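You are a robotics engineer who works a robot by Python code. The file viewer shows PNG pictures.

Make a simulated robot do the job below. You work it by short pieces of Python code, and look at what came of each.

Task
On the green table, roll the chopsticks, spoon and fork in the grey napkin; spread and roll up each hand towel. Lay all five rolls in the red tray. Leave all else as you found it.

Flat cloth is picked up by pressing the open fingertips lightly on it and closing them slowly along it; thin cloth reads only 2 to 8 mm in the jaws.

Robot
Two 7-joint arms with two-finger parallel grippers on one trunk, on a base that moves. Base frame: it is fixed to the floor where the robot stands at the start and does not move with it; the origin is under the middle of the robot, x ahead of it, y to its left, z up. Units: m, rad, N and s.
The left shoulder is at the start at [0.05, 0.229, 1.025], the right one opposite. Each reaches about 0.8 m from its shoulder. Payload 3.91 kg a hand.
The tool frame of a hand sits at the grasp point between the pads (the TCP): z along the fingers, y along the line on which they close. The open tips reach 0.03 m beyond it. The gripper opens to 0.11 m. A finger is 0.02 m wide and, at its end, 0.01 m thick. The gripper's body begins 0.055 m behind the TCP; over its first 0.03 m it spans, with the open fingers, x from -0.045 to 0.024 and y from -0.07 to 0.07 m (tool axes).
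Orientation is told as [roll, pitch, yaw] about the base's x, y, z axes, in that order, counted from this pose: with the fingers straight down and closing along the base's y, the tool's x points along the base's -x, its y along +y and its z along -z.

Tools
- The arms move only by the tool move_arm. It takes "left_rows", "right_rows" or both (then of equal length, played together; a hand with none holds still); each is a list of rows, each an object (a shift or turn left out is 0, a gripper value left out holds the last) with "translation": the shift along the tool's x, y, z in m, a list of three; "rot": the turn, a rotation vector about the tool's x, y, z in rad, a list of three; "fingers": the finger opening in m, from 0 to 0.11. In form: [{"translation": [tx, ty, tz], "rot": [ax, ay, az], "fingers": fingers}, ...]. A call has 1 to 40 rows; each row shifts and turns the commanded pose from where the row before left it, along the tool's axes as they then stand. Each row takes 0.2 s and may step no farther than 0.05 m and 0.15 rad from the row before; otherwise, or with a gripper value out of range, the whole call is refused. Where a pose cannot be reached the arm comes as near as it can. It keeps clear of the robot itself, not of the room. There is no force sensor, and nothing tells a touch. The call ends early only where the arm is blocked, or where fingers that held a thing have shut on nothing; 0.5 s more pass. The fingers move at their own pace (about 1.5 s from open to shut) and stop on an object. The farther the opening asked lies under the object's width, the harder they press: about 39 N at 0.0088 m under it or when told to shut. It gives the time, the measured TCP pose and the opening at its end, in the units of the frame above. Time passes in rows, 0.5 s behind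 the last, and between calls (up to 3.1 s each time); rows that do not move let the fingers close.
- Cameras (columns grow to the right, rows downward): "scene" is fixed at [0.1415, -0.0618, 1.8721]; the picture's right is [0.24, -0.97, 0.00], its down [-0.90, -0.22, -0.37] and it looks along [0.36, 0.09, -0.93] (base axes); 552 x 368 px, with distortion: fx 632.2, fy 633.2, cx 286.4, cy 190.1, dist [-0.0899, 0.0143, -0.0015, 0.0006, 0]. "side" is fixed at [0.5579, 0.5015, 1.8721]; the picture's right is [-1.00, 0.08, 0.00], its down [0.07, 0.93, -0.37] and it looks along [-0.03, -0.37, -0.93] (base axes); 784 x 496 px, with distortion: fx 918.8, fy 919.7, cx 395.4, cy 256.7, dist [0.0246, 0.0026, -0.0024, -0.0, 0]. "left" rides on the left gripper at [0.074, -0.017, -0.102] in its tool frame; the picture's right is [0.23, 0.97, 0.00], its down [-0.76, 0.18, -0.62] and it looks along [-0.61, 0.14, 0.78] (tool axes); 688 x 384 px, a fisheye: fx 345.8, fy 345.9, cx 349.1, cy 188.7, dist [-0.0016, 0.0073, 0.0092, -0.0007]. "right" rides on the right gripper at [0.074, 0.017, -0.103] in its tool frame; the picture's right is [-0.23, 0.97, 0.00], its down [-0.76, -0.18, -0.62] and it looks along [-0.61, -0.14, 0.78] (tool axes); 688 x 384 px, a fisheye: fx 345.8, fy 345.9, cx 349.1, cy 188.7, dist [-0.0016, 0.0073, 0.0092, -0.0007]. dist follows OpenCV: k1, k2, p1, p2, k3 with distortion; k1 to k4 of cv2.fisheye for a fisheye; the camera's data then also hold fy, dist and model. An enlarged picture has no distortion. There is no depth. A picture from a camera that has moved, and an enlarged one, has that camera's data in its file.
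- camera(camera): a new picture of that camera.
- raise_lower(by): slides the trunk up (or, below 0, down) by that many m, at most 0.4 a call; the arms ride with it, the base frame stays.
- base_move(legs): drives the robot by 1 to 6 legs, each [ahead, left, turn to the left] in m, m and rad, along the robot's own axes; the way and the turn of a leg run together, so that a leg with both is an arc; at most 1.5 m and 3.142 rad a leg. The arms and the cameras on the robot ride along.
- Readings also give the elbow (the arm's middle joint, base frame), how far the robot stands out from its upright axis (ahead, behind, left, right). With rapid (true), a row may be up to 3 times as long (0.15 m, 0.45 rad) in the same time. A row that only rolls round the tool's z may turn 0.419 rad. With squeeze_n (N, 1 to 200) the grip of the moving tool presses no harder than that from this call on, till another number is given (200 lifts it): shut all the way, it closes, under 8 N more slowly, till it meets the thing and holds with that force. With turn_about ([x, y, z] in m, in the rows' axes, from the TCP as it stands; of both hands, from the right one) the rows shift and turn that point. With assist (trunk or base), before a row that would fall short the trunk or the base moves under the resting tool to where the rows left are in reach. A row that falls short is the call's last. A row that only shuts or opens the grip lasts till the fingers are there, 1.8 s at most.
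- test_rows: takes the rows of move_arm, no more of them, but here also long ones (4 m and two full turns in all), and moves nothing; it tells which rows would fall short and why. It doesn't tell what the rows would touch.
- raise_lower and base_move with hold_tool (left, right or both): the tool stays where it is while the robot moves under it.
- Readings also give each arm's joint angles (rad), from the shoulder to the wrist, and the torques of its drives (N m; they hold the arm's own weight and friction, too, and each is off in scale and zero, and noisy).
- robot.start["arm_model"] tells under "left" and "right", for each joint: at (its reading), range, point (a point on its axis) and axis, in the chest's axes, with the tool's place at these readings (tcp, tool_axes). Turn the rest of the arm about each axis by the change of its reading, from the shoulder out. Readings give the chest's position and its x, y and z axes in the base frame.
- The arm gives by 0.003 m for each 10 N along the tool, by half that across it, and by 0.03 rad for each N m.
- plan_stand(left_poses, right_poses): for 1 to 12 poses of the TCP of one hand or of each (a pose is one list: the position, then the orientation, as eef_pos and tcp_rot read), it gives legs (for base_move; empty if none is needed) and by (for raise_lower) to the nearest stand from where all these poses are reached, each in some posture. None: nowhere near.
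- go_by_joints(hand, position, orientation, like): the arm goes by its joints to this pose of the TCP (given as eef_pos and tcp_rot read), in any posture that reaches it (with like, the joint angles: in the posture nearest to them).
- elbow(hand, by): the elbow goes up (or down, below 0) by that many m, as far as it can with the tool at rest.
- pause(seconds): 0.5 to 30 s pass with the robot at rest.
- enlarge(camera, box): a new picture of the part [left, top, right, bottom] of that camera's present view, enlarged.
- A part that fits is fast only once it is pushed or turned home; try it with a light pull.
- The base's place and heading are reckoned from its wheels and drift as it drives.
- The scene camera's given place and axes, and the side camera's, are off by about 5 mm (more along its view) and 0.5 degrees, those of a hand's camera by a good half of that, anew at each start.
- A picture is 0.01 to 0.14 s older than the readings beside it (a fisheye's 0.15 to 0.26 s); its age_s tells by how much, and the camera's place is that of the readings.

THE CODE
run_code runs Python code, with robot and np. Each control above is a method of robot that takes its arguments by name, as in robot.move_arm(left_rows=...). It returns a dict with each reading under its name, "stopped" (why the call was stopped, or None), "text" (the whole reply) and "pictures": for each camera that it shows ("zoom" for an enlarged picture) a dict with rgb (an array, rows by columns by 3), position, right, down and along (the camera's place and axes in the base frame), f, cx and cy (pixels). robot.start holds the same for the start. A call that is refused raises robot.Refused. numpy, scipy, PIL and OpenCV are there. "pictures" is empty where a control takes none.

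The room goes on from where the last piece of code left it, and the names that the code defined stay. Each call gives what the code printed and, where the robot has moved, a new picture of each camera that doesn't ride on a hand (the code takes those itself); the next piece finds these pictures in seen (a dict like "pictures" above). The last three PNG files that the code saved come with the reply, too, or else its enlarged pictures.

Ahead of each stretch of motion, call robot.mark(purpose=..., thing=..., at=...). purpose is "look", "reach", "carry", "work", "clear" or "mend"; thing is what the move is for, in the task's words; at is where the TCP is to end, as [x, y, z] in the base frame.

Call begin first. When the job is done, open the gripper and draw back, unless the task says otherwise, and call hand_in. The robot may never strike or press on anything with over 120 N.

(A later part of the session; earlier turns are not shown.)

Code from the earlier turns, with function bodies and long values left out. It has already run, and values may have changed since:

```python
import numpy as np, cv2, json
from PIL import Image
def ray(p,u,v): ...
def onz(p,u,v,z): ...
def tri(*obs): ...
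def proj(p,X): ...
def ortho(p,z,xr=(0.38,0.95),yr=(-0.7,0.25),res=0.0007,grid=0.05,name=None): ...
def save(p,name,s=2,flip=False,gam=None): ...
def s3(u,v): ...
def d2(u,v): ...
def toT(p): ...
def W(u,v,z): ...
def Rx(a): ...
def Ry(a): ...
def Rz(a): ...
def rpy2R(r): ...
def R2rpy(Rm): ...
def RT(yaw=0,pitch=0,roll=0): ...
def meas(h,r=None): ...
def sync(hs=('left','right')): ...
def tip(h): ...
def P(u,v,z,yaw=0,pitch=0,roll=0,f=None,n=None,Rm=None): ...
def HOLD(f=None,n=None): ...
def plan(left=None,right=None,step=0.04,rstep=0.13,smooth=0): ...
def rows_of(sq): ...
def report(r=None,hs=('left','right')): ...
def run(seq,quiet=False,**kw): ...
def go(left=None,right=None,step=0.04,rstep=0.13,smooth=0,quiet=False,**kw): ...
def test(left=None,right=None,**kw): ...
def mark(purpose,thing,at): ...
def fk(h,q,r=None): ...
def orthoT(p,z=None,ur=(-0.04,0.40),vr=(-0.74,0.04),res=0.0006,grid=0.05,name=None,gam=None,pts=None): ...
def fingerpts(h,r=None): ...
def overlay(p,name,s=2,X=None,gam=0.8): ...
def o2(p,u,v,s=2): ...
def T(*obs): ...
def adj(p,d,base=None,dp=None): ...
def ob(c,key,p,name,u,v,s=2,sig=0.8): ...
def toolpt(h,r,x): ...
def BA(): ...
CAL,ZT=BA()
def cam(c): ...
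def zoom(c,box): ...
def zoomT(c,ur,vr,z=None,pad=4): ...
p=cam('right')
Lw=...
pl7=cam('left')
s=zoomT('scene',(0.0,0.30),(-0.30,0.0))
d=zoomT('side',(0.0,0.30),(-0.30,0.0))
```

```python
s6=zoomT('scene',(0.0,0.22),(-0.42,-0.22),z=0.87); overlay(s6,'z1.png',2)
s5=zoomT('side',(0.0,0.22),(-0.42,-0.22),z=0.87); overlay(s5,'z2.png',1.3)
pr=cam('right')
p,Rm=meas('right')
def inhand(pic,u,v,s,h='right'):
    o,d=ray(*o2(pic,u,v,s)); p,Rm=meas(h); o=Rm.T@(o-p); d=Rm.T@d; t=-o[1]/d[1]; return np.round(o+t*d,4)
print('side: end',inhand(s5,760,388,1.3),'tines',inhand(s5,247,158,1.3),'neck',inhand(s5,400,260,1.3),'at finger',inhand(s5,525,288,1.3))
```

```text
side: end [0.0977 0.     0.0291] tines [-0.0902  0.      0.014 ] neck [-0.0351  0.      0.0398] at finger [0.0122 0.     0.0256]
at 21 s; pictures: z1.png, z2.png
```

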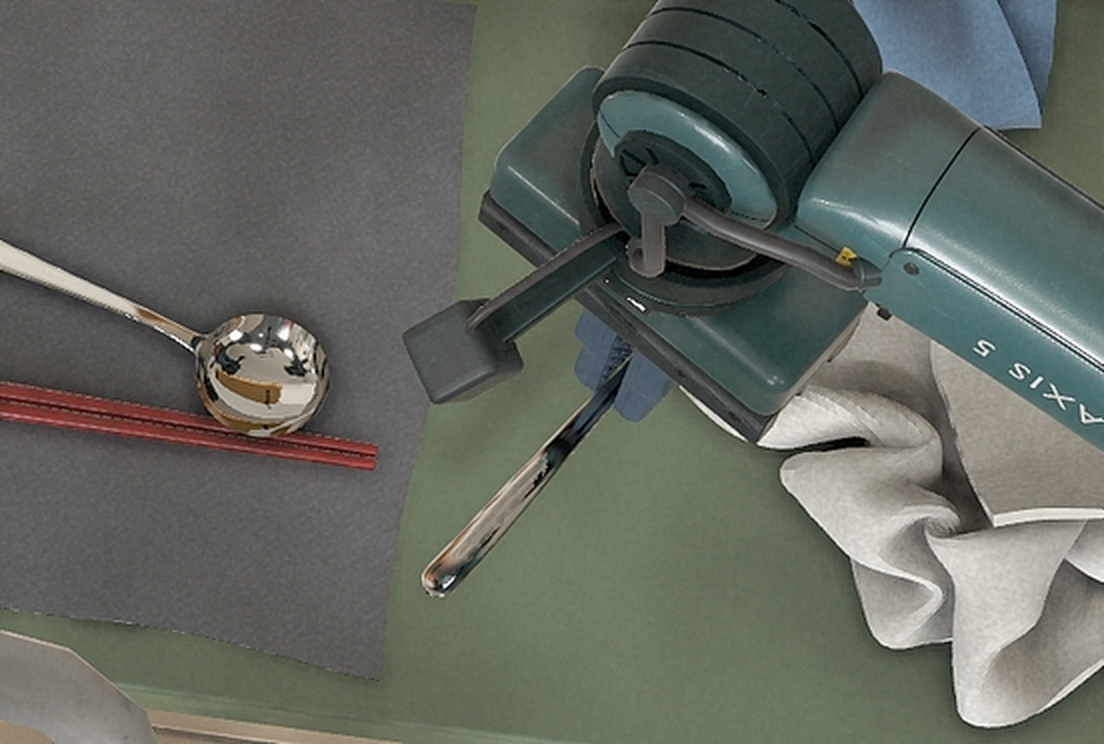

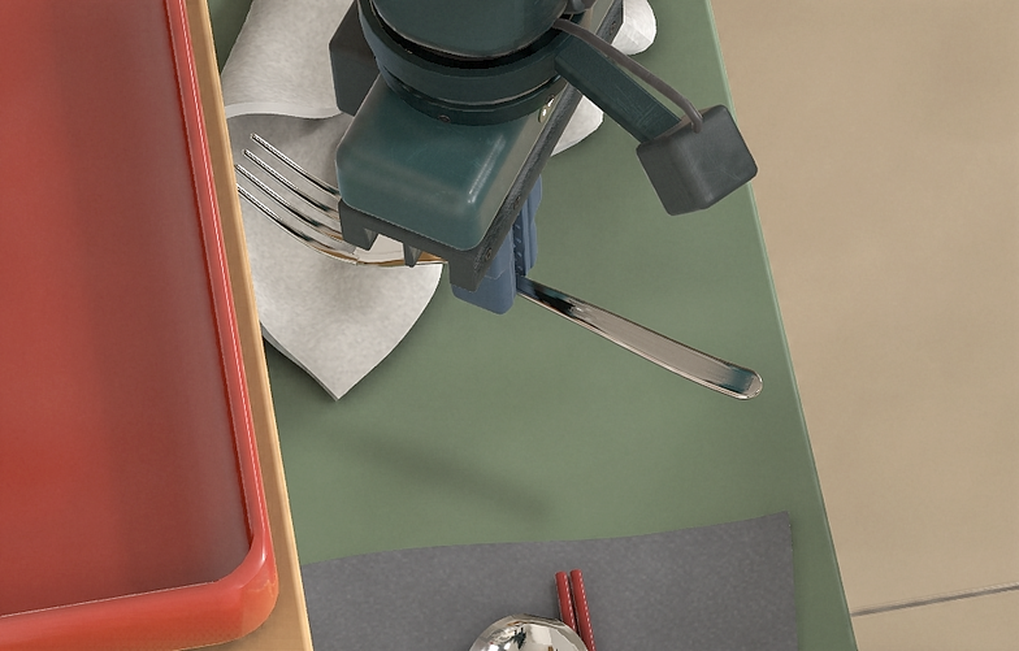

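```python
Rw=[P(0.115,-0.25,0.85,yaw=-68),P(0.119,-0.165,0.825,yaw=-90,roll=-2),P(0.119,-0.157,ZT+0.016,yaw=-90,roll=-3,n=3)]
test(None,Rw)
mark('carry','fork',Rw[-1])
go(None,Rw,smooth=1)
overlay(cam('right'),'r.png',1.5);overlay(cam('left'),'l.png',1.5)
overlay(zoomT('side',(0.05,0.2),(-0.29,-0.02)),'z2.png',1.3)
```

```text
11 rows: every row is in reach
right tip [ 0.1191 -0.1567  0.7996] err mm [ 0.   0.2 -0.9] rot err [ 0.001 -0.002  0.003] open 0.0061 q [1.65, 0.24, -1.68, 1.63, -1.51, 1.52, -0.19] tq [13.85, 0.8, 6.24, -0.12, -0.08, -0.02, -0.28] elb [ 0.0428 -0.4351  1.048 ]
t 23.9 stopped None chest z 1.0244
at 24 s; pictures: scene, side, r.png, l.png, z2.png
```

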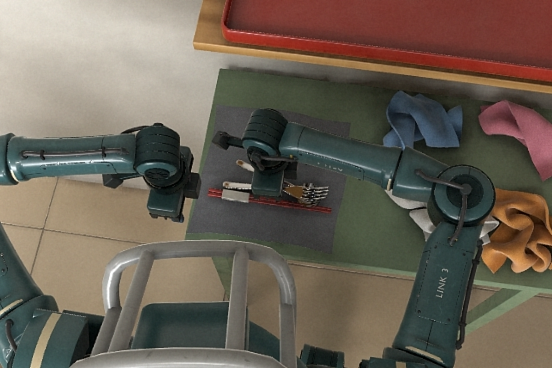

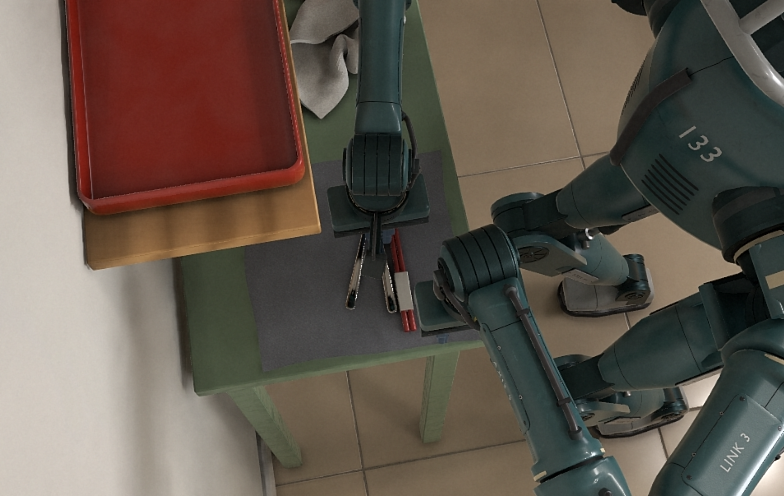

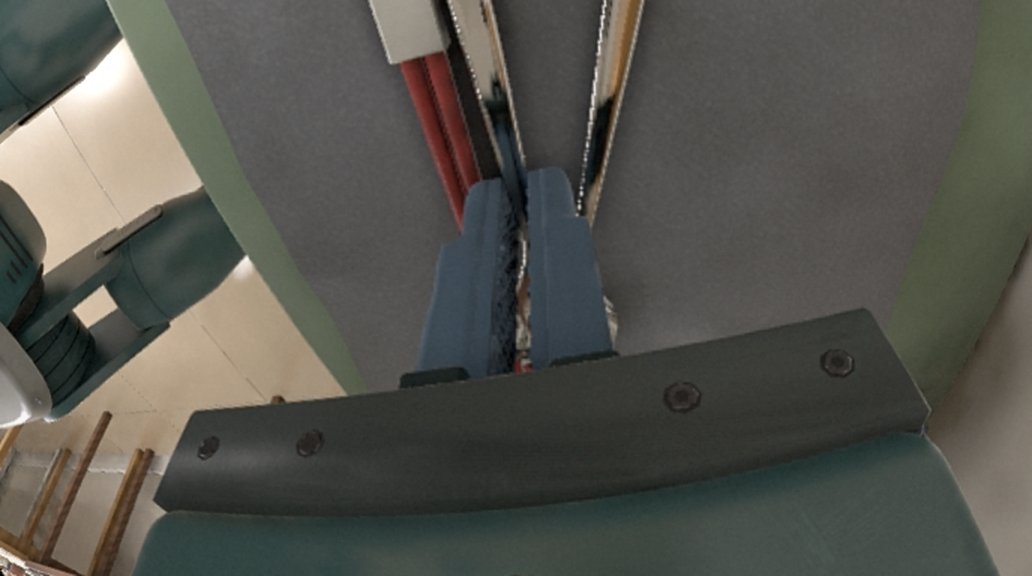

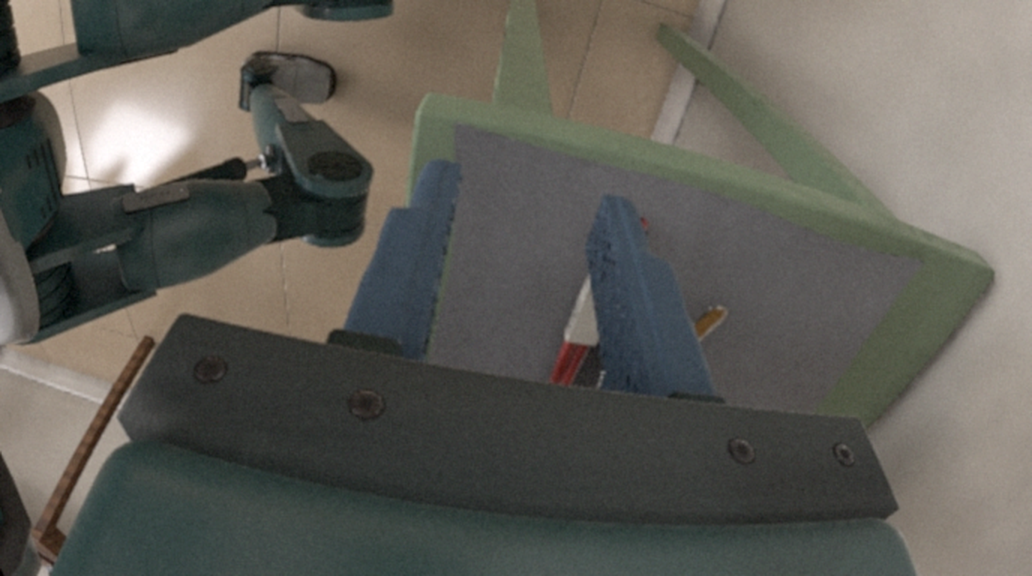

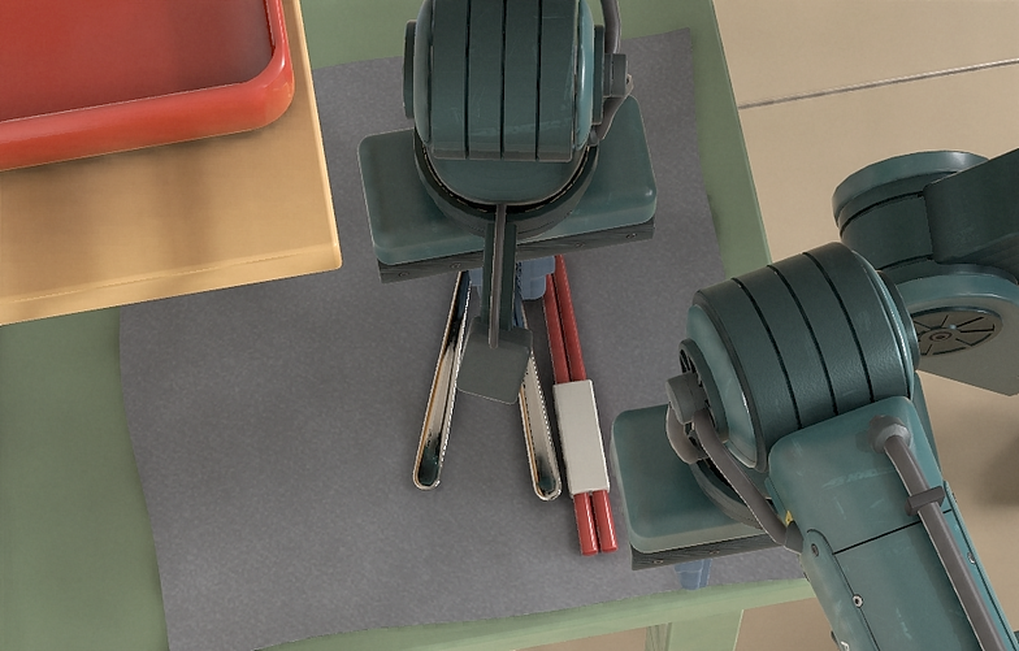

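```python
go(None,[P(0.119,-0.157,ZT+0.013,yaw=-90,roll=-3,n=1),HOLD(f=0.015,n=2)])
mark('mend','spoon',P(0.153,-0.125,ZT+0.004,yaw=-90))
go(None,[P(0.121,-0.157,0.822,yaw=-90,roll=-2,n=2),P(0.185,-0.127,0.818,yaw=-90,n=2),P(0.189,-0.125,ZT+0.0045,yaw=-90,n=3)])
overlay(cam('right'),'r.png',1.5)
overlay(zoomT('scene',(0.05,0.22),(-0.29,-0.02)),'z1.png',2)
```

```text
right tip [ 0.1189 -0.1565  0.7979] err mm [-0.2  0.5  0.4] rot err [ 0.002 -0.002  0.003] open 0.015 q [1.67, 0.24, -1.71, 1.63, -1.49, 1.5, -0.19] tq [13.17, 1.01, 6.07, -0.13, -0.13, 0.07, -0.26] elb [ 0.0432 -0.4341  1.0511]
t 24.8 stopped None chest z 1.0243
right tip [ 0.1893 -0.1252  0.7889] err mm [ 0.3 -0.1 -0.2] rot err [-0.003 -0.002  0.003] open 0.015 q [1.61, 0.09, -1.69, 1.24, -1.5, 1.48, -0.43] tq [15.38, 1.23, 5.84, -0.01, -0.18, -0.09, -0.22] elb [ 0.0485 -0.3884  1.036 ]
t 26.6 stopped None chest z 1.0243
at 27 s; pictures: scene, side, r.png, z1.png
```

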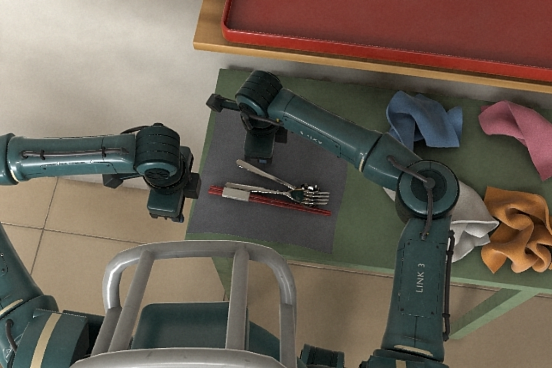

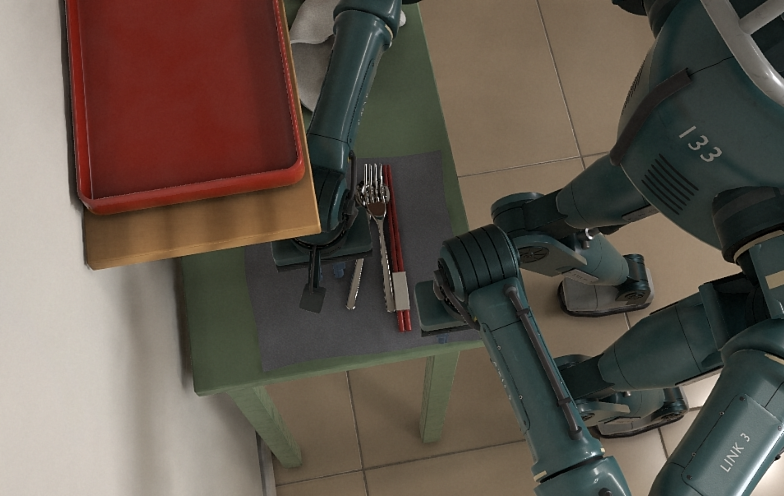

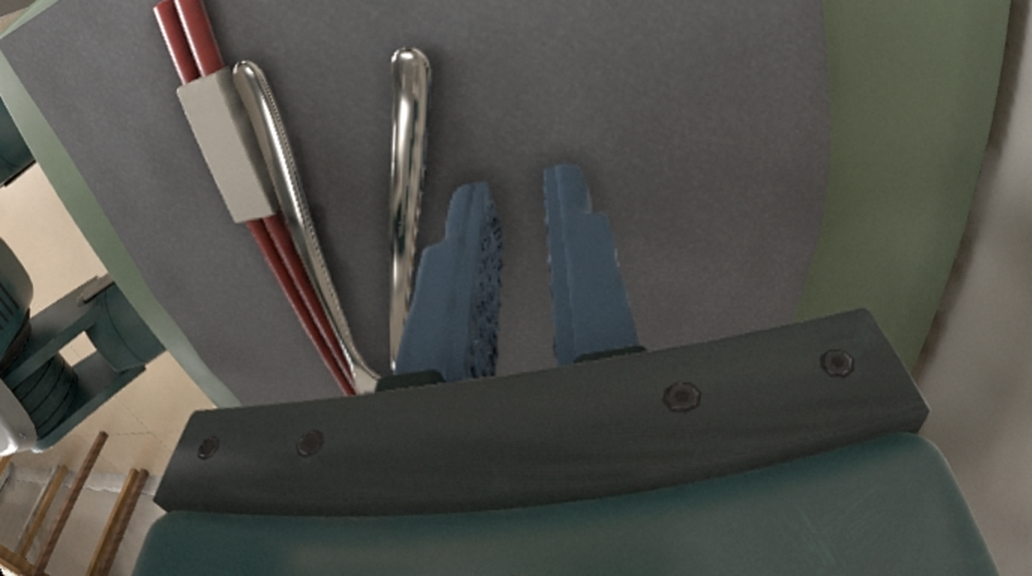

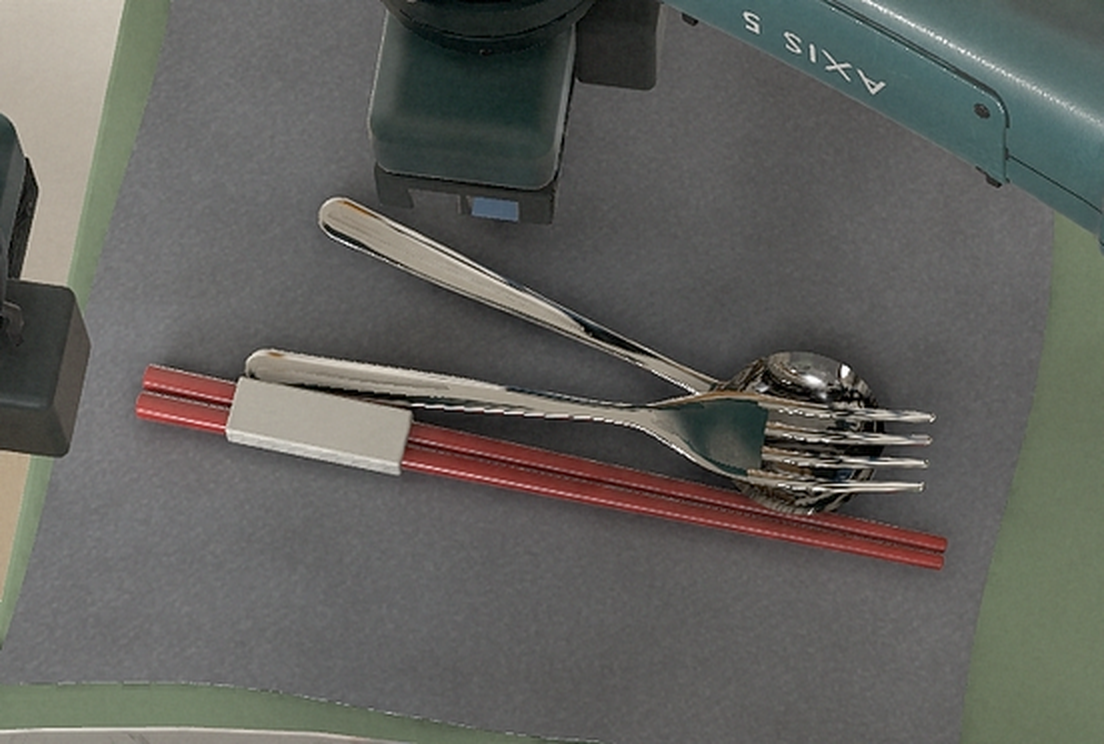

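```python
go(None,[P(0.150,-0.125,ZT+0.0045,yaw=-90,n=5),HOLD(n=1)])
mark('reach','grey napkin',P(0.04,-0.25,0.84,yaw=-90))
go(None,[P(0.154,-0.127,0.825,yaw=-90,n=2),P(0.10,-0.20,0.845,yaw=-90,f=0.04),P(0.04,-0.25,0.835,yaw=-90)],smooth=1)
s=zoomT('scene',(0.0,0.30),(-0.30,0.0)); d=zoomT('side',(0.0,0.30),(-0.30,0.0))
Image.fromarray(np.hstack([orthoT(q,ZT+0.006,ur=(0,0.3),vr=(-0.3,0),res=0.0004,grid=0.02) for q in (s,d)])).save('o1.png')
overlay(cam('right'),'r.png',1.5)
```

```text
right tip [ 0.15   -0.1254  0.7889] err mm [-0.1 -0.3 -0.2] rot err [-0.003 -0.002  0.001] open 0.015 q [1.62, 0.14, -1.69, 1.44, -1.51, 1.47, -0.28] tq [14.46, 1.15, 6.13, -0.15, 0.03, 0.04, -0.28] elb [ 0.0469 -0.4052  1.0389]
t 28.1 stopped None chest z 1.0243
right tip [ 0.0399 -0.2506  0.8343] err mm [-0.2 -0.5 -0.7] rot err [-0.002 -0.004  0.001] open 0.0401 q [1.74, 0.63, -1.65, 2.13, -1.44, 1.52, -0.08] tq [11.82, 0.14, 5.52, -0.8, -0.05, -0.07, -0.2] elb [-0.004 -0.547  1.068]
t 30.0 stopped None chest z 1.0238
at 30 s; pictures: scene, side, o1.png, r.png
```

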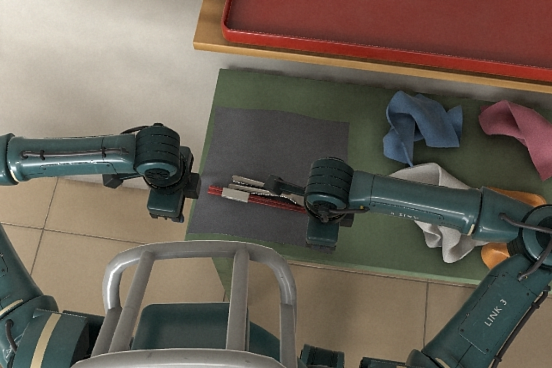

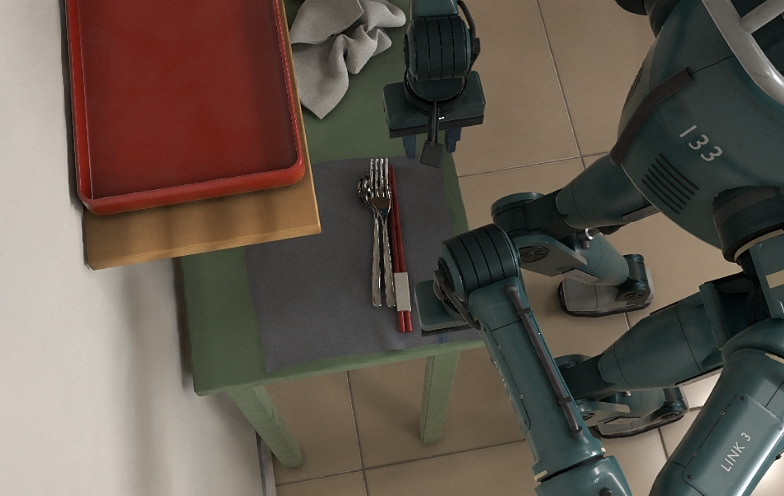

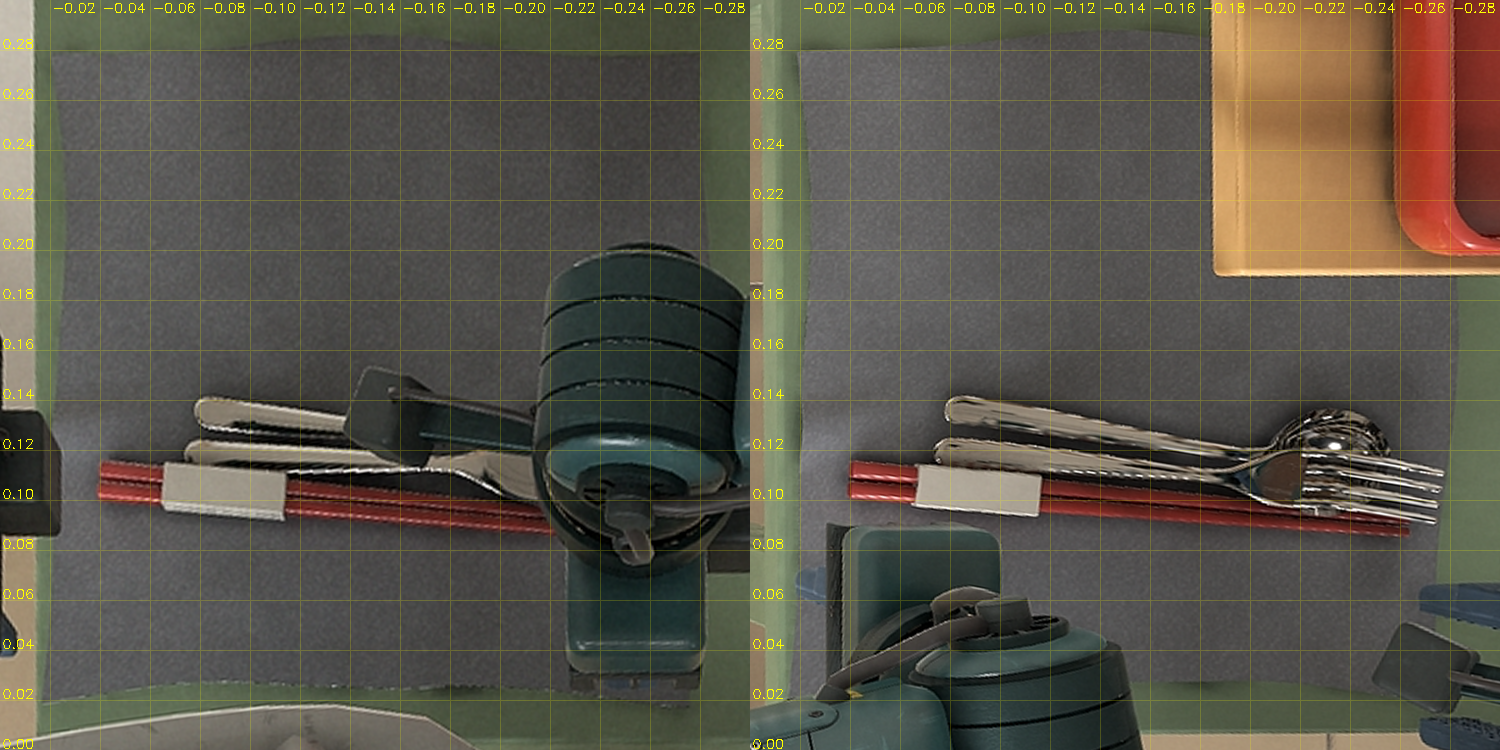

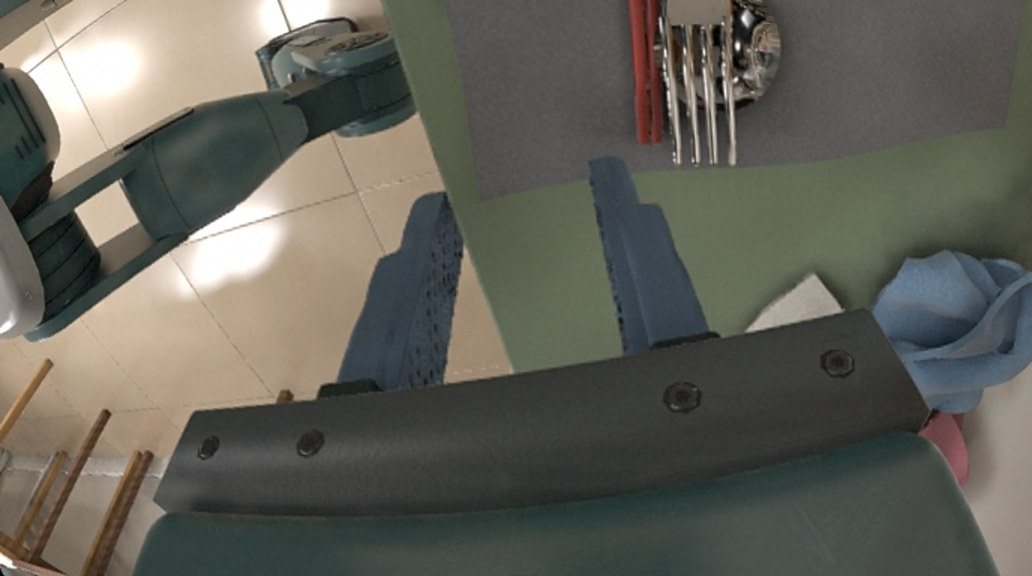

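```python
vl,vr_=-0.055,-0.245
Lw=[P(0.040,vl,0.81,yaw=-90,f=0.026,n=3),P(0.040,vl,ZT+0.004,yaw=-90,n=2),P(0.040,vl,ZT-0.002,yaw=-90,n=2)]
Rw=[P(0.040,vr_,0.81,yaw=-90,f=0.026,n=3),P(0.040,vr_,ZT+0.004,yaw=-90,n=2),P(0.040,vr_,ZT-0.002,yaw=-90,n=2)]
test(Lw,Rw)
mark('reach','grey napkin',Lw[-1])
go(Lw,Rw)
overlay(cam('left'),'l.png',1.5);overlay(cam('right'),'r.png',1.5)
```

```text
7 rows: every row is in reach
left tip [ 0.0406 -0.0551  0.7837] err mm [0.6 0.  1.1] rot err [-0.002 -0.002  0.001] open 0.0256 q [1.64, 0.62, -1.72, 2.13, 1.56, -1.45, -0.06] tq [10.86, -0.14, 5.2, 0.25, -0.01, 0.04, -0.01] elb [1.0000e-03 2.4090e-01 1.0388e+00]
right tip [ 0.04   -0.2446  0.7829] err mm [-0.   0.5  0.3] rot err [-0.003 -0.002  0.001] open 0.0258 q [1.64, 0.6, -1.73, 2.12, -1.58, 1.44, -0.05] tq [10.87, 0.35, 5.52, 0.09, -0.16, -0.09, -0.23] elb [ 0.0047 -0.5401  1.0422]
t 31.6 stopped None chest z 1.0252
at 32 s; pictures: scene, side, l.png, r.png
```

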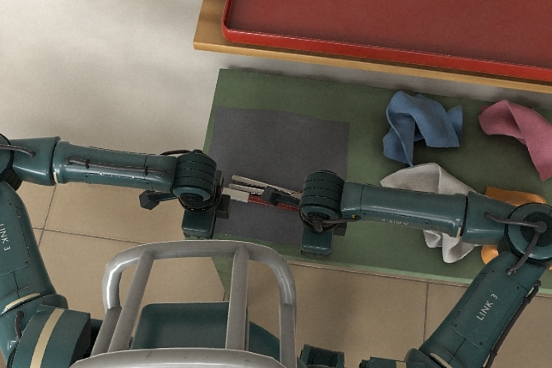

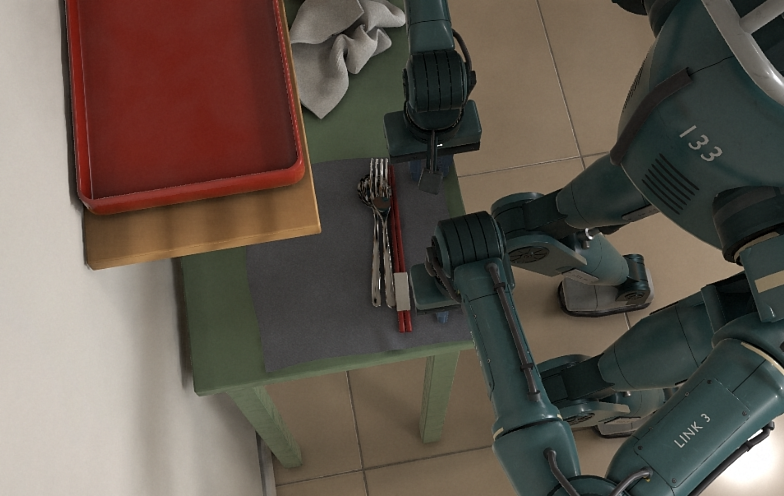

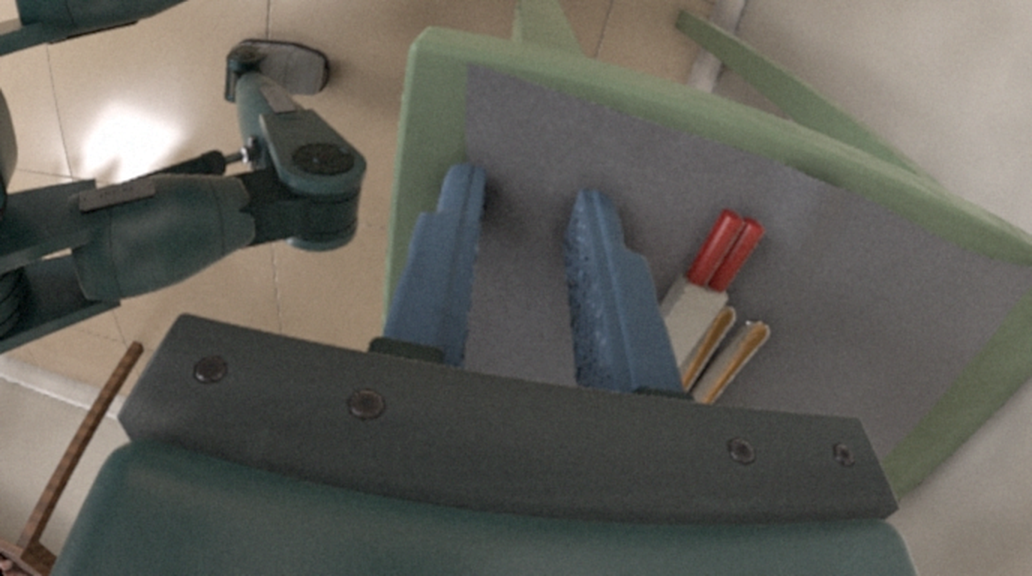

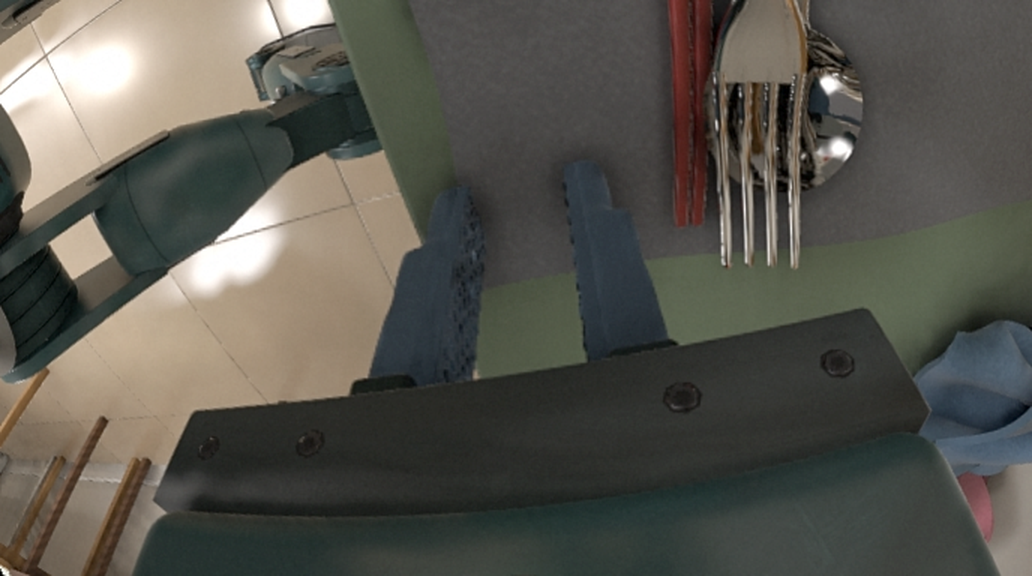

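```python
def PR(*a,**k):
    x=P(*a,**k); x['ramp']=True; return x
zl,zr=ZT-0.0022,ZT-0.003
mark('work','grey napkin',P(0.049,vl,zl,yaw=-90))
go([PR(0.047,vl,zl,yaw=-90,f=0.012,n=4),P(0.049,vl,zl,yaw=-90,f=0,n=1),HOLD(n=2)],[PR(0.047,vr_,zr,yaw=-90,f=0.012,n=4),P(0.049,vr_,zr,yaw=-90,f=0,n=1),HOLD(n=2)],squeeze_n=20)
overlay(cam('left'),'l.png',1.5,gam=0.6);overlay(cam('right'),'r.png',1.5,gam=0.6)
overlay(zoomT('side',(0.0,0.15),(-0.29,-0.01)),'z2.png',1.3)
```

```text
left tip [ 0.0494 -0.0551  0.7837] err mm [ 0.5 -0.   1.3] rot err [-0.003  0.003  0.001] open 0.0019 q [1.63, 0.62, -1.71, 2.09, 1.57, -1.45, -0.1] tq [11.15, -0.35, 5.14, -0.42, -0.24, -0.04, -0.02] elb [8.000e-04 2.400e-01 1.039e+00]
right tip [ 0.0495 -0.2447  0.7822] err mm [0.4 0.4 0.6] rot err [-0.003 -0.004  0.001] open 0.0 q [1.64, 0.59, -1.73, 2.09, -1.58, 1.44, -0.08] tq [11.73, 0.3, 5.57, 0.41, -0.05, 0.01, -0.21] elb [ 0.0047 -0.539   1.0408]
t 33.6 stopped None chest z 1.0251
at 34 s; pictures: scene, side, l.png, r.png, z2.png
```

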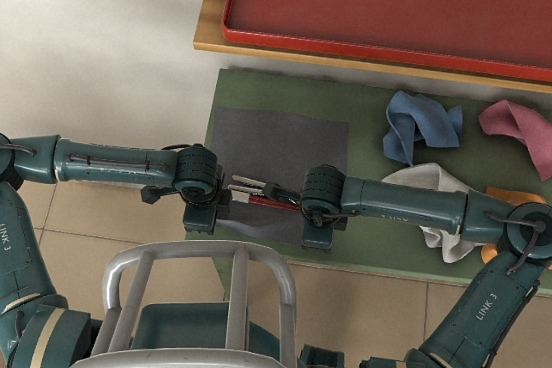

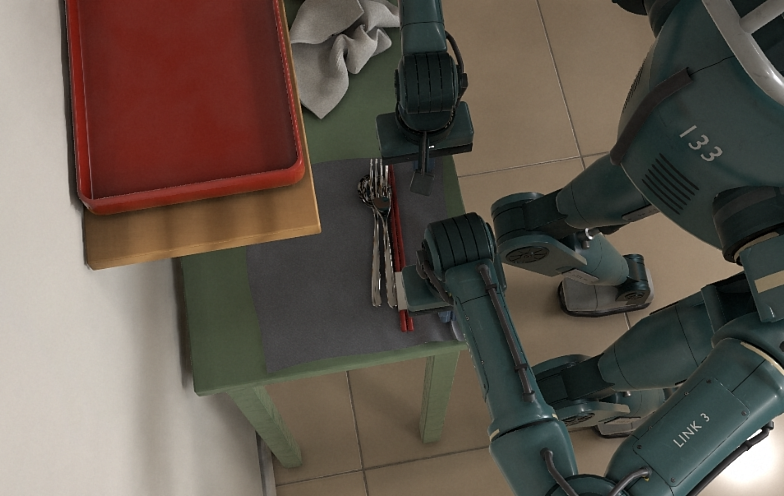

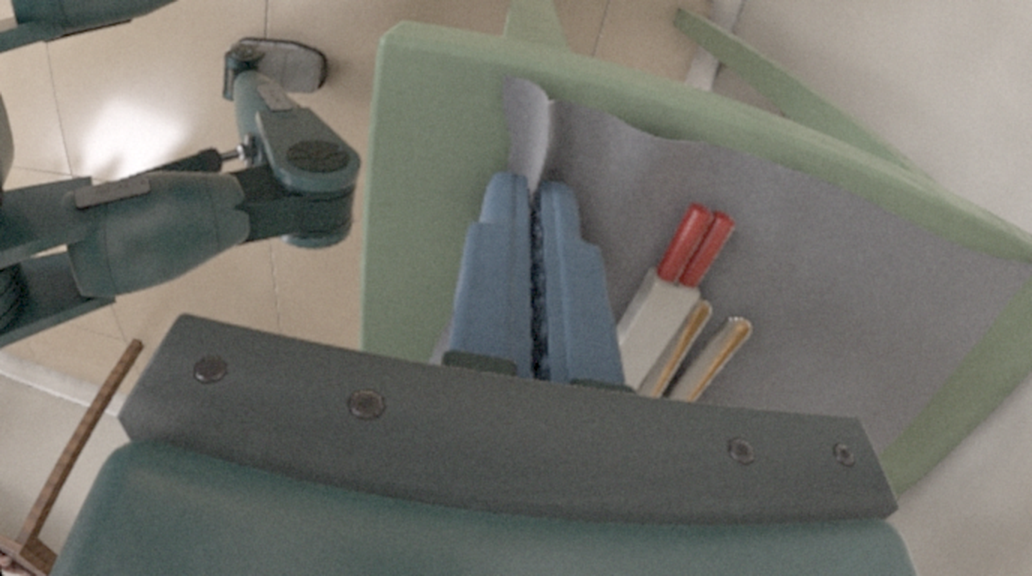

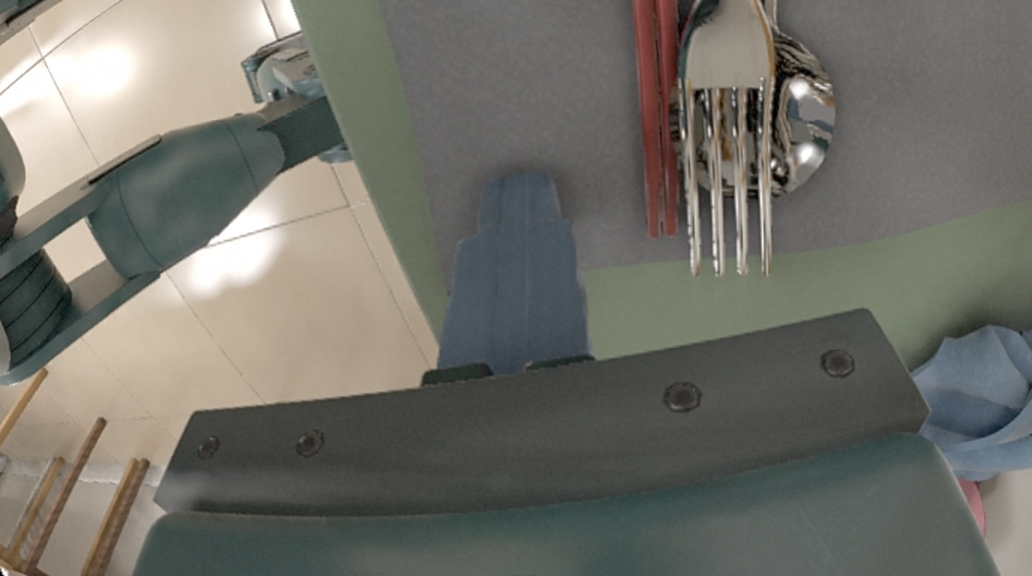

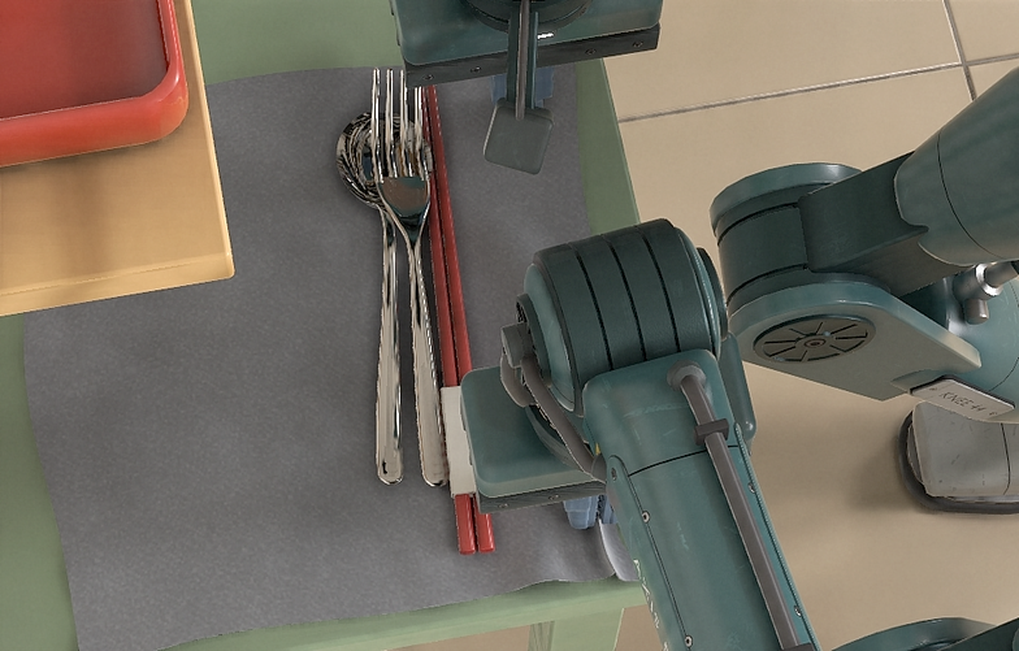

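```python
mark('mend','grey napkin',P(0.049,vr_,zr,yaw=-90))
zr=ZT-0.0052
go(None,[P(0.046,vr_,ZT+0.003,yaw=-90,n=1),P(0.039,vr_,ZT+0.003,yaw=-90,f=0.027,n=2),P(0.039,vr_,zr,yaw=-90,n=2)])
go(None,[PR(0.046,vr_,zr,yaw=-90,f=0.012,n=4),P(0.048,vr_,zr,yaw=-90,f=0,n=1),HOLD(n=2)],squeeze_n=20)
overlay(cam('right'),'r.png',1.5,gam=0.6)
overlay(zoomT('scene',(0.0,0.15),(-0.29,-0.01)),'z2.png',2)
```

```text
right tip [ 0.0391 -0.2448  0.7811] err mm [-0.   0.3  1.7] rot err [-0.002 -0.004  0.001] open 0.027 q [1.64, 0.6, -1.73, 2.13, -1.59, 1.44, -0.05] tq [10.48, 1.05, 4.75, 0.72, -0.03, -0.05, -0.26] elb [ 0.0038 -0.5398  1.04  ]
t 34.9 stopped None chest z 1.0252
right tip [ 0.0485 -0.245   0.7809] err mm [ 0.5 -0.   1.5] rot err [0.    0.    0.001] open 0.0 q [1.63, 0.6, -1.72, 2.09, -1.58, 1.44, -0.08] tq [10.3, 0.3, 4.74, 0.47, -0.16, -0.09, -0.22] elb [ 0.0048 -0.5401  1.039 ]
t 36.3 stopped None chest z 1.0251
at 36 s; pictures: scene, side, r.png, z2.png
```

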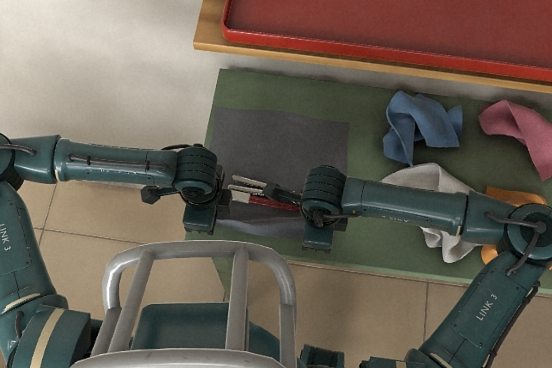

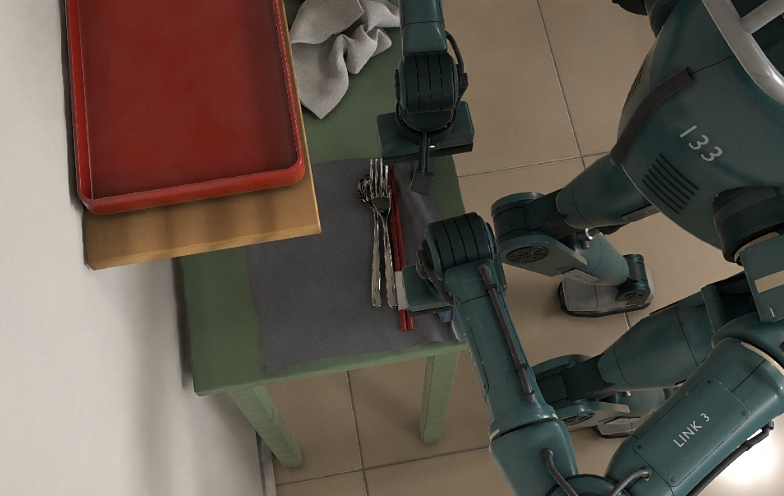

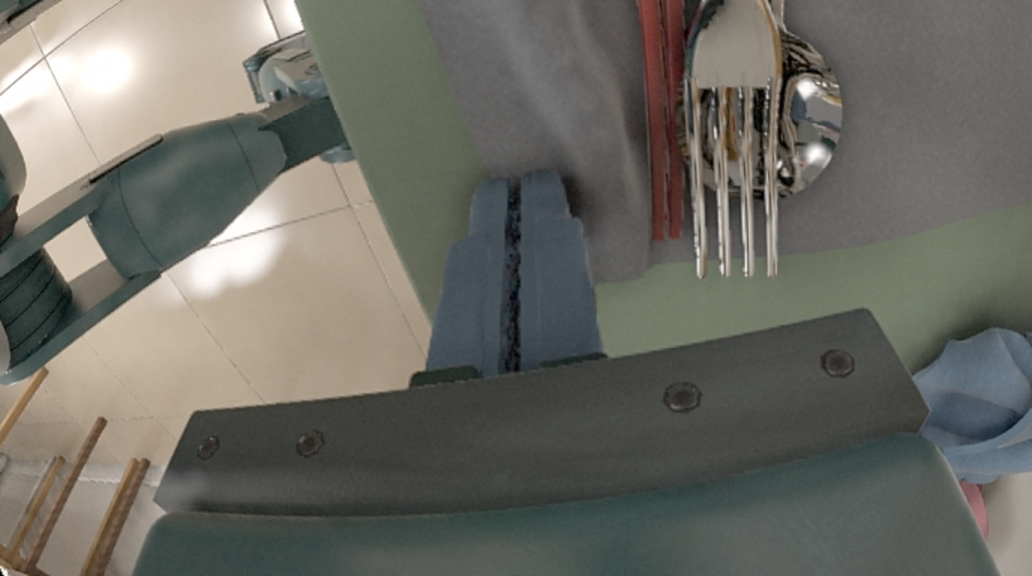

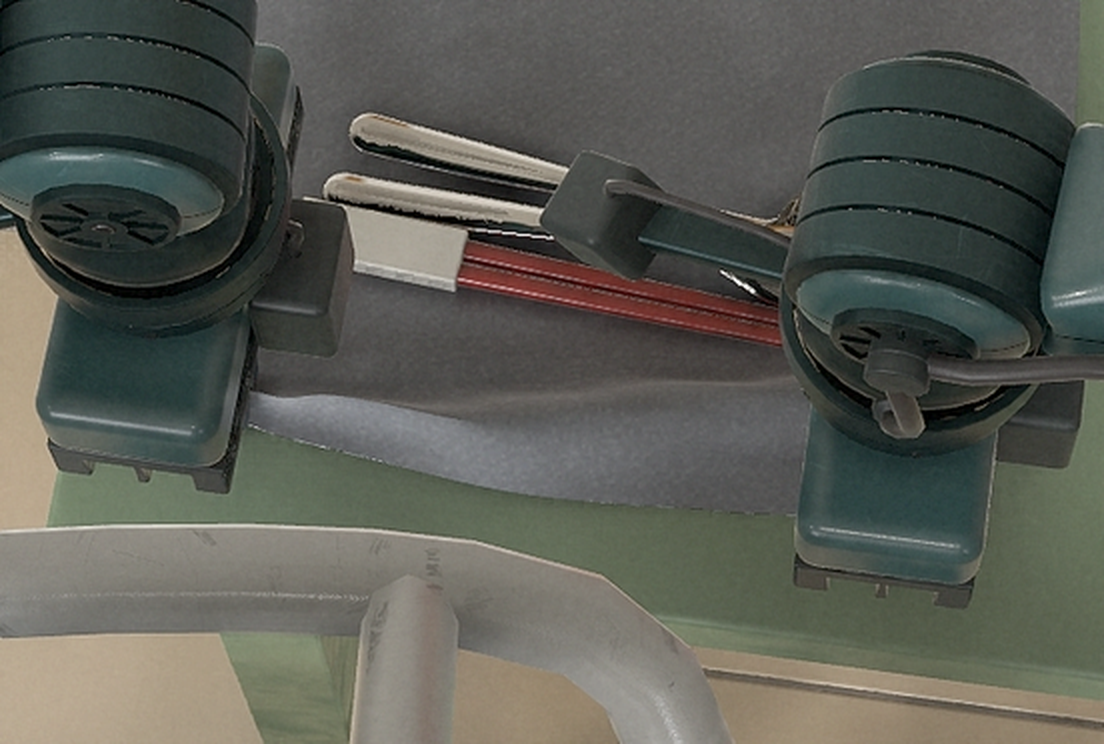

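```python
go(None,[PR(0.038,vr_,zr,yaw=-90,f=0.027,n=3),HOLD(n=1)],quiet=True)
zr=ZT-0.0068
go(None,[P(0.038,vr_,zr,yaw=-90,pitch=0.35,n=2)])
overlay(cam('right'),'r.png',1.5,gam=0.6)
```

```text
right tip [ 0.0392 -0.2446  0.7806] err mm [1.  0.4 2.8] rot err [ 0.002 -0.006  0.001] open 0.027 q [1.63, 0.6, -1.72, 2.12, -1.59, 1.44, -0.05] tq [8.1, 0.83, 3.22, 0.73, 0.22, -0.17, -0.26] elb [ 0.0036 -0.5408  1.039 ]
t 37.9 stopped None chest z 1.0252
at 38 s; pictures: scene, side, r.png
```

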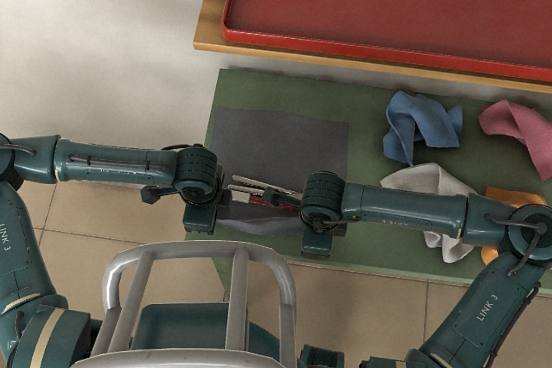

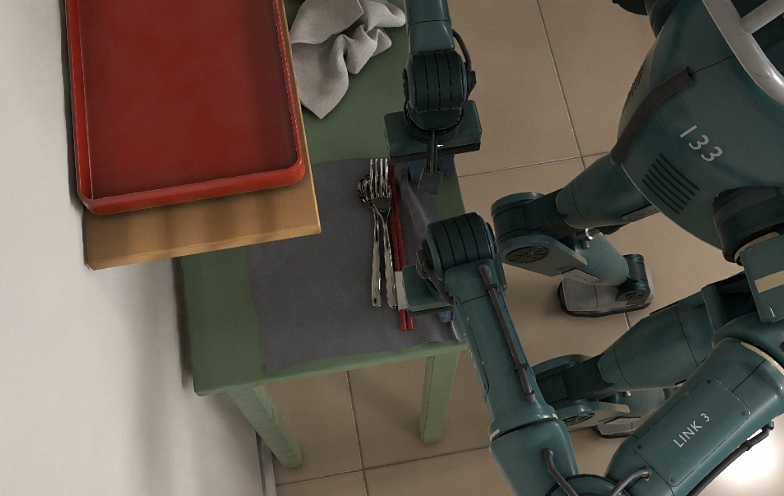

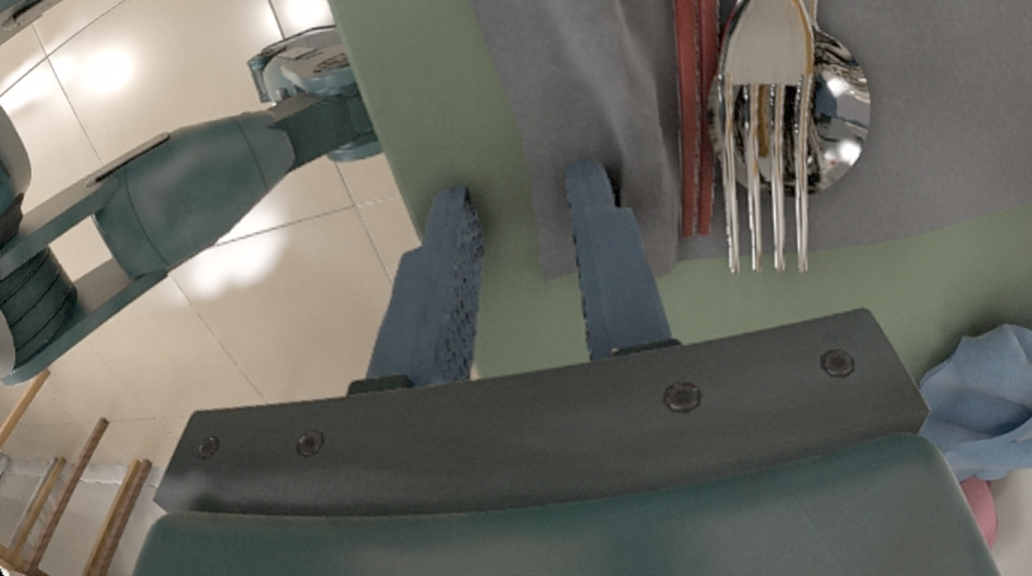

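```python
zr=ZT-0.006
go(None,[P(0.040,vr_,ZT+0.012,yaw=-90,pitch=0.6,n=1),P(0.054,vr_,ZT+0.012,yaw=-90,pitch=0.6,f=0.031,n=1),P(0.054,vr_,zr,yaw=-90,pitch=0.6,n=3)])
overlay(cam('right'),'r0.png',1.5,gam=0.6)
go(None,[PR(0.049,vr_,zr,yaw=-90,pitch=0.6,f=0.012,n=5),P(0.047,vr_,zr,yaw=-90,pitch=0.6,f=0,n=1),HOLD(n=2)],squeeze_n=20)
overlay(cam('right'),'r.png',1.5,gam=0.6)
overlay(zoomT('scene',(0.0,0.15),(-0.29,-0.01)),'z2.png',2)
```

```text
right tip [ 0.0546 -0.2449  0.7807] err mm [0.4 0.1 2.1] rot err [ 0.001 -0.005 -0.   ] open 0.0312 q [1.62, 0.6, -1.71, 2.06, -1.58, 1.45, -0.1] tq [9.48, 0.4, 4.18, 0.44, -0.16, -0.26, -0.2] elb [ 0.005  -0.5391  1.0369]
t 39.3 stopped None chest z 1.0253
right tip [ 0.048  -0.2441  0.7806] err mm [0.8 0.7 2. ] rot err [ 0.007 -0.005  0.005] open 0.0019 q [1.62, 0.6, -1.71, 2.09, -1.58, 1.45, -0.09] tq [9.65, 1.3, 3.88, 0.58, -0.02, 0.24, -0.26] elb [ 0.0037 -0.5408  1.036 ]
t 47.1 stopped None chest z 1.0251
at 47 s; pictures: scene, side, r0.png, r.png, z2.png
```

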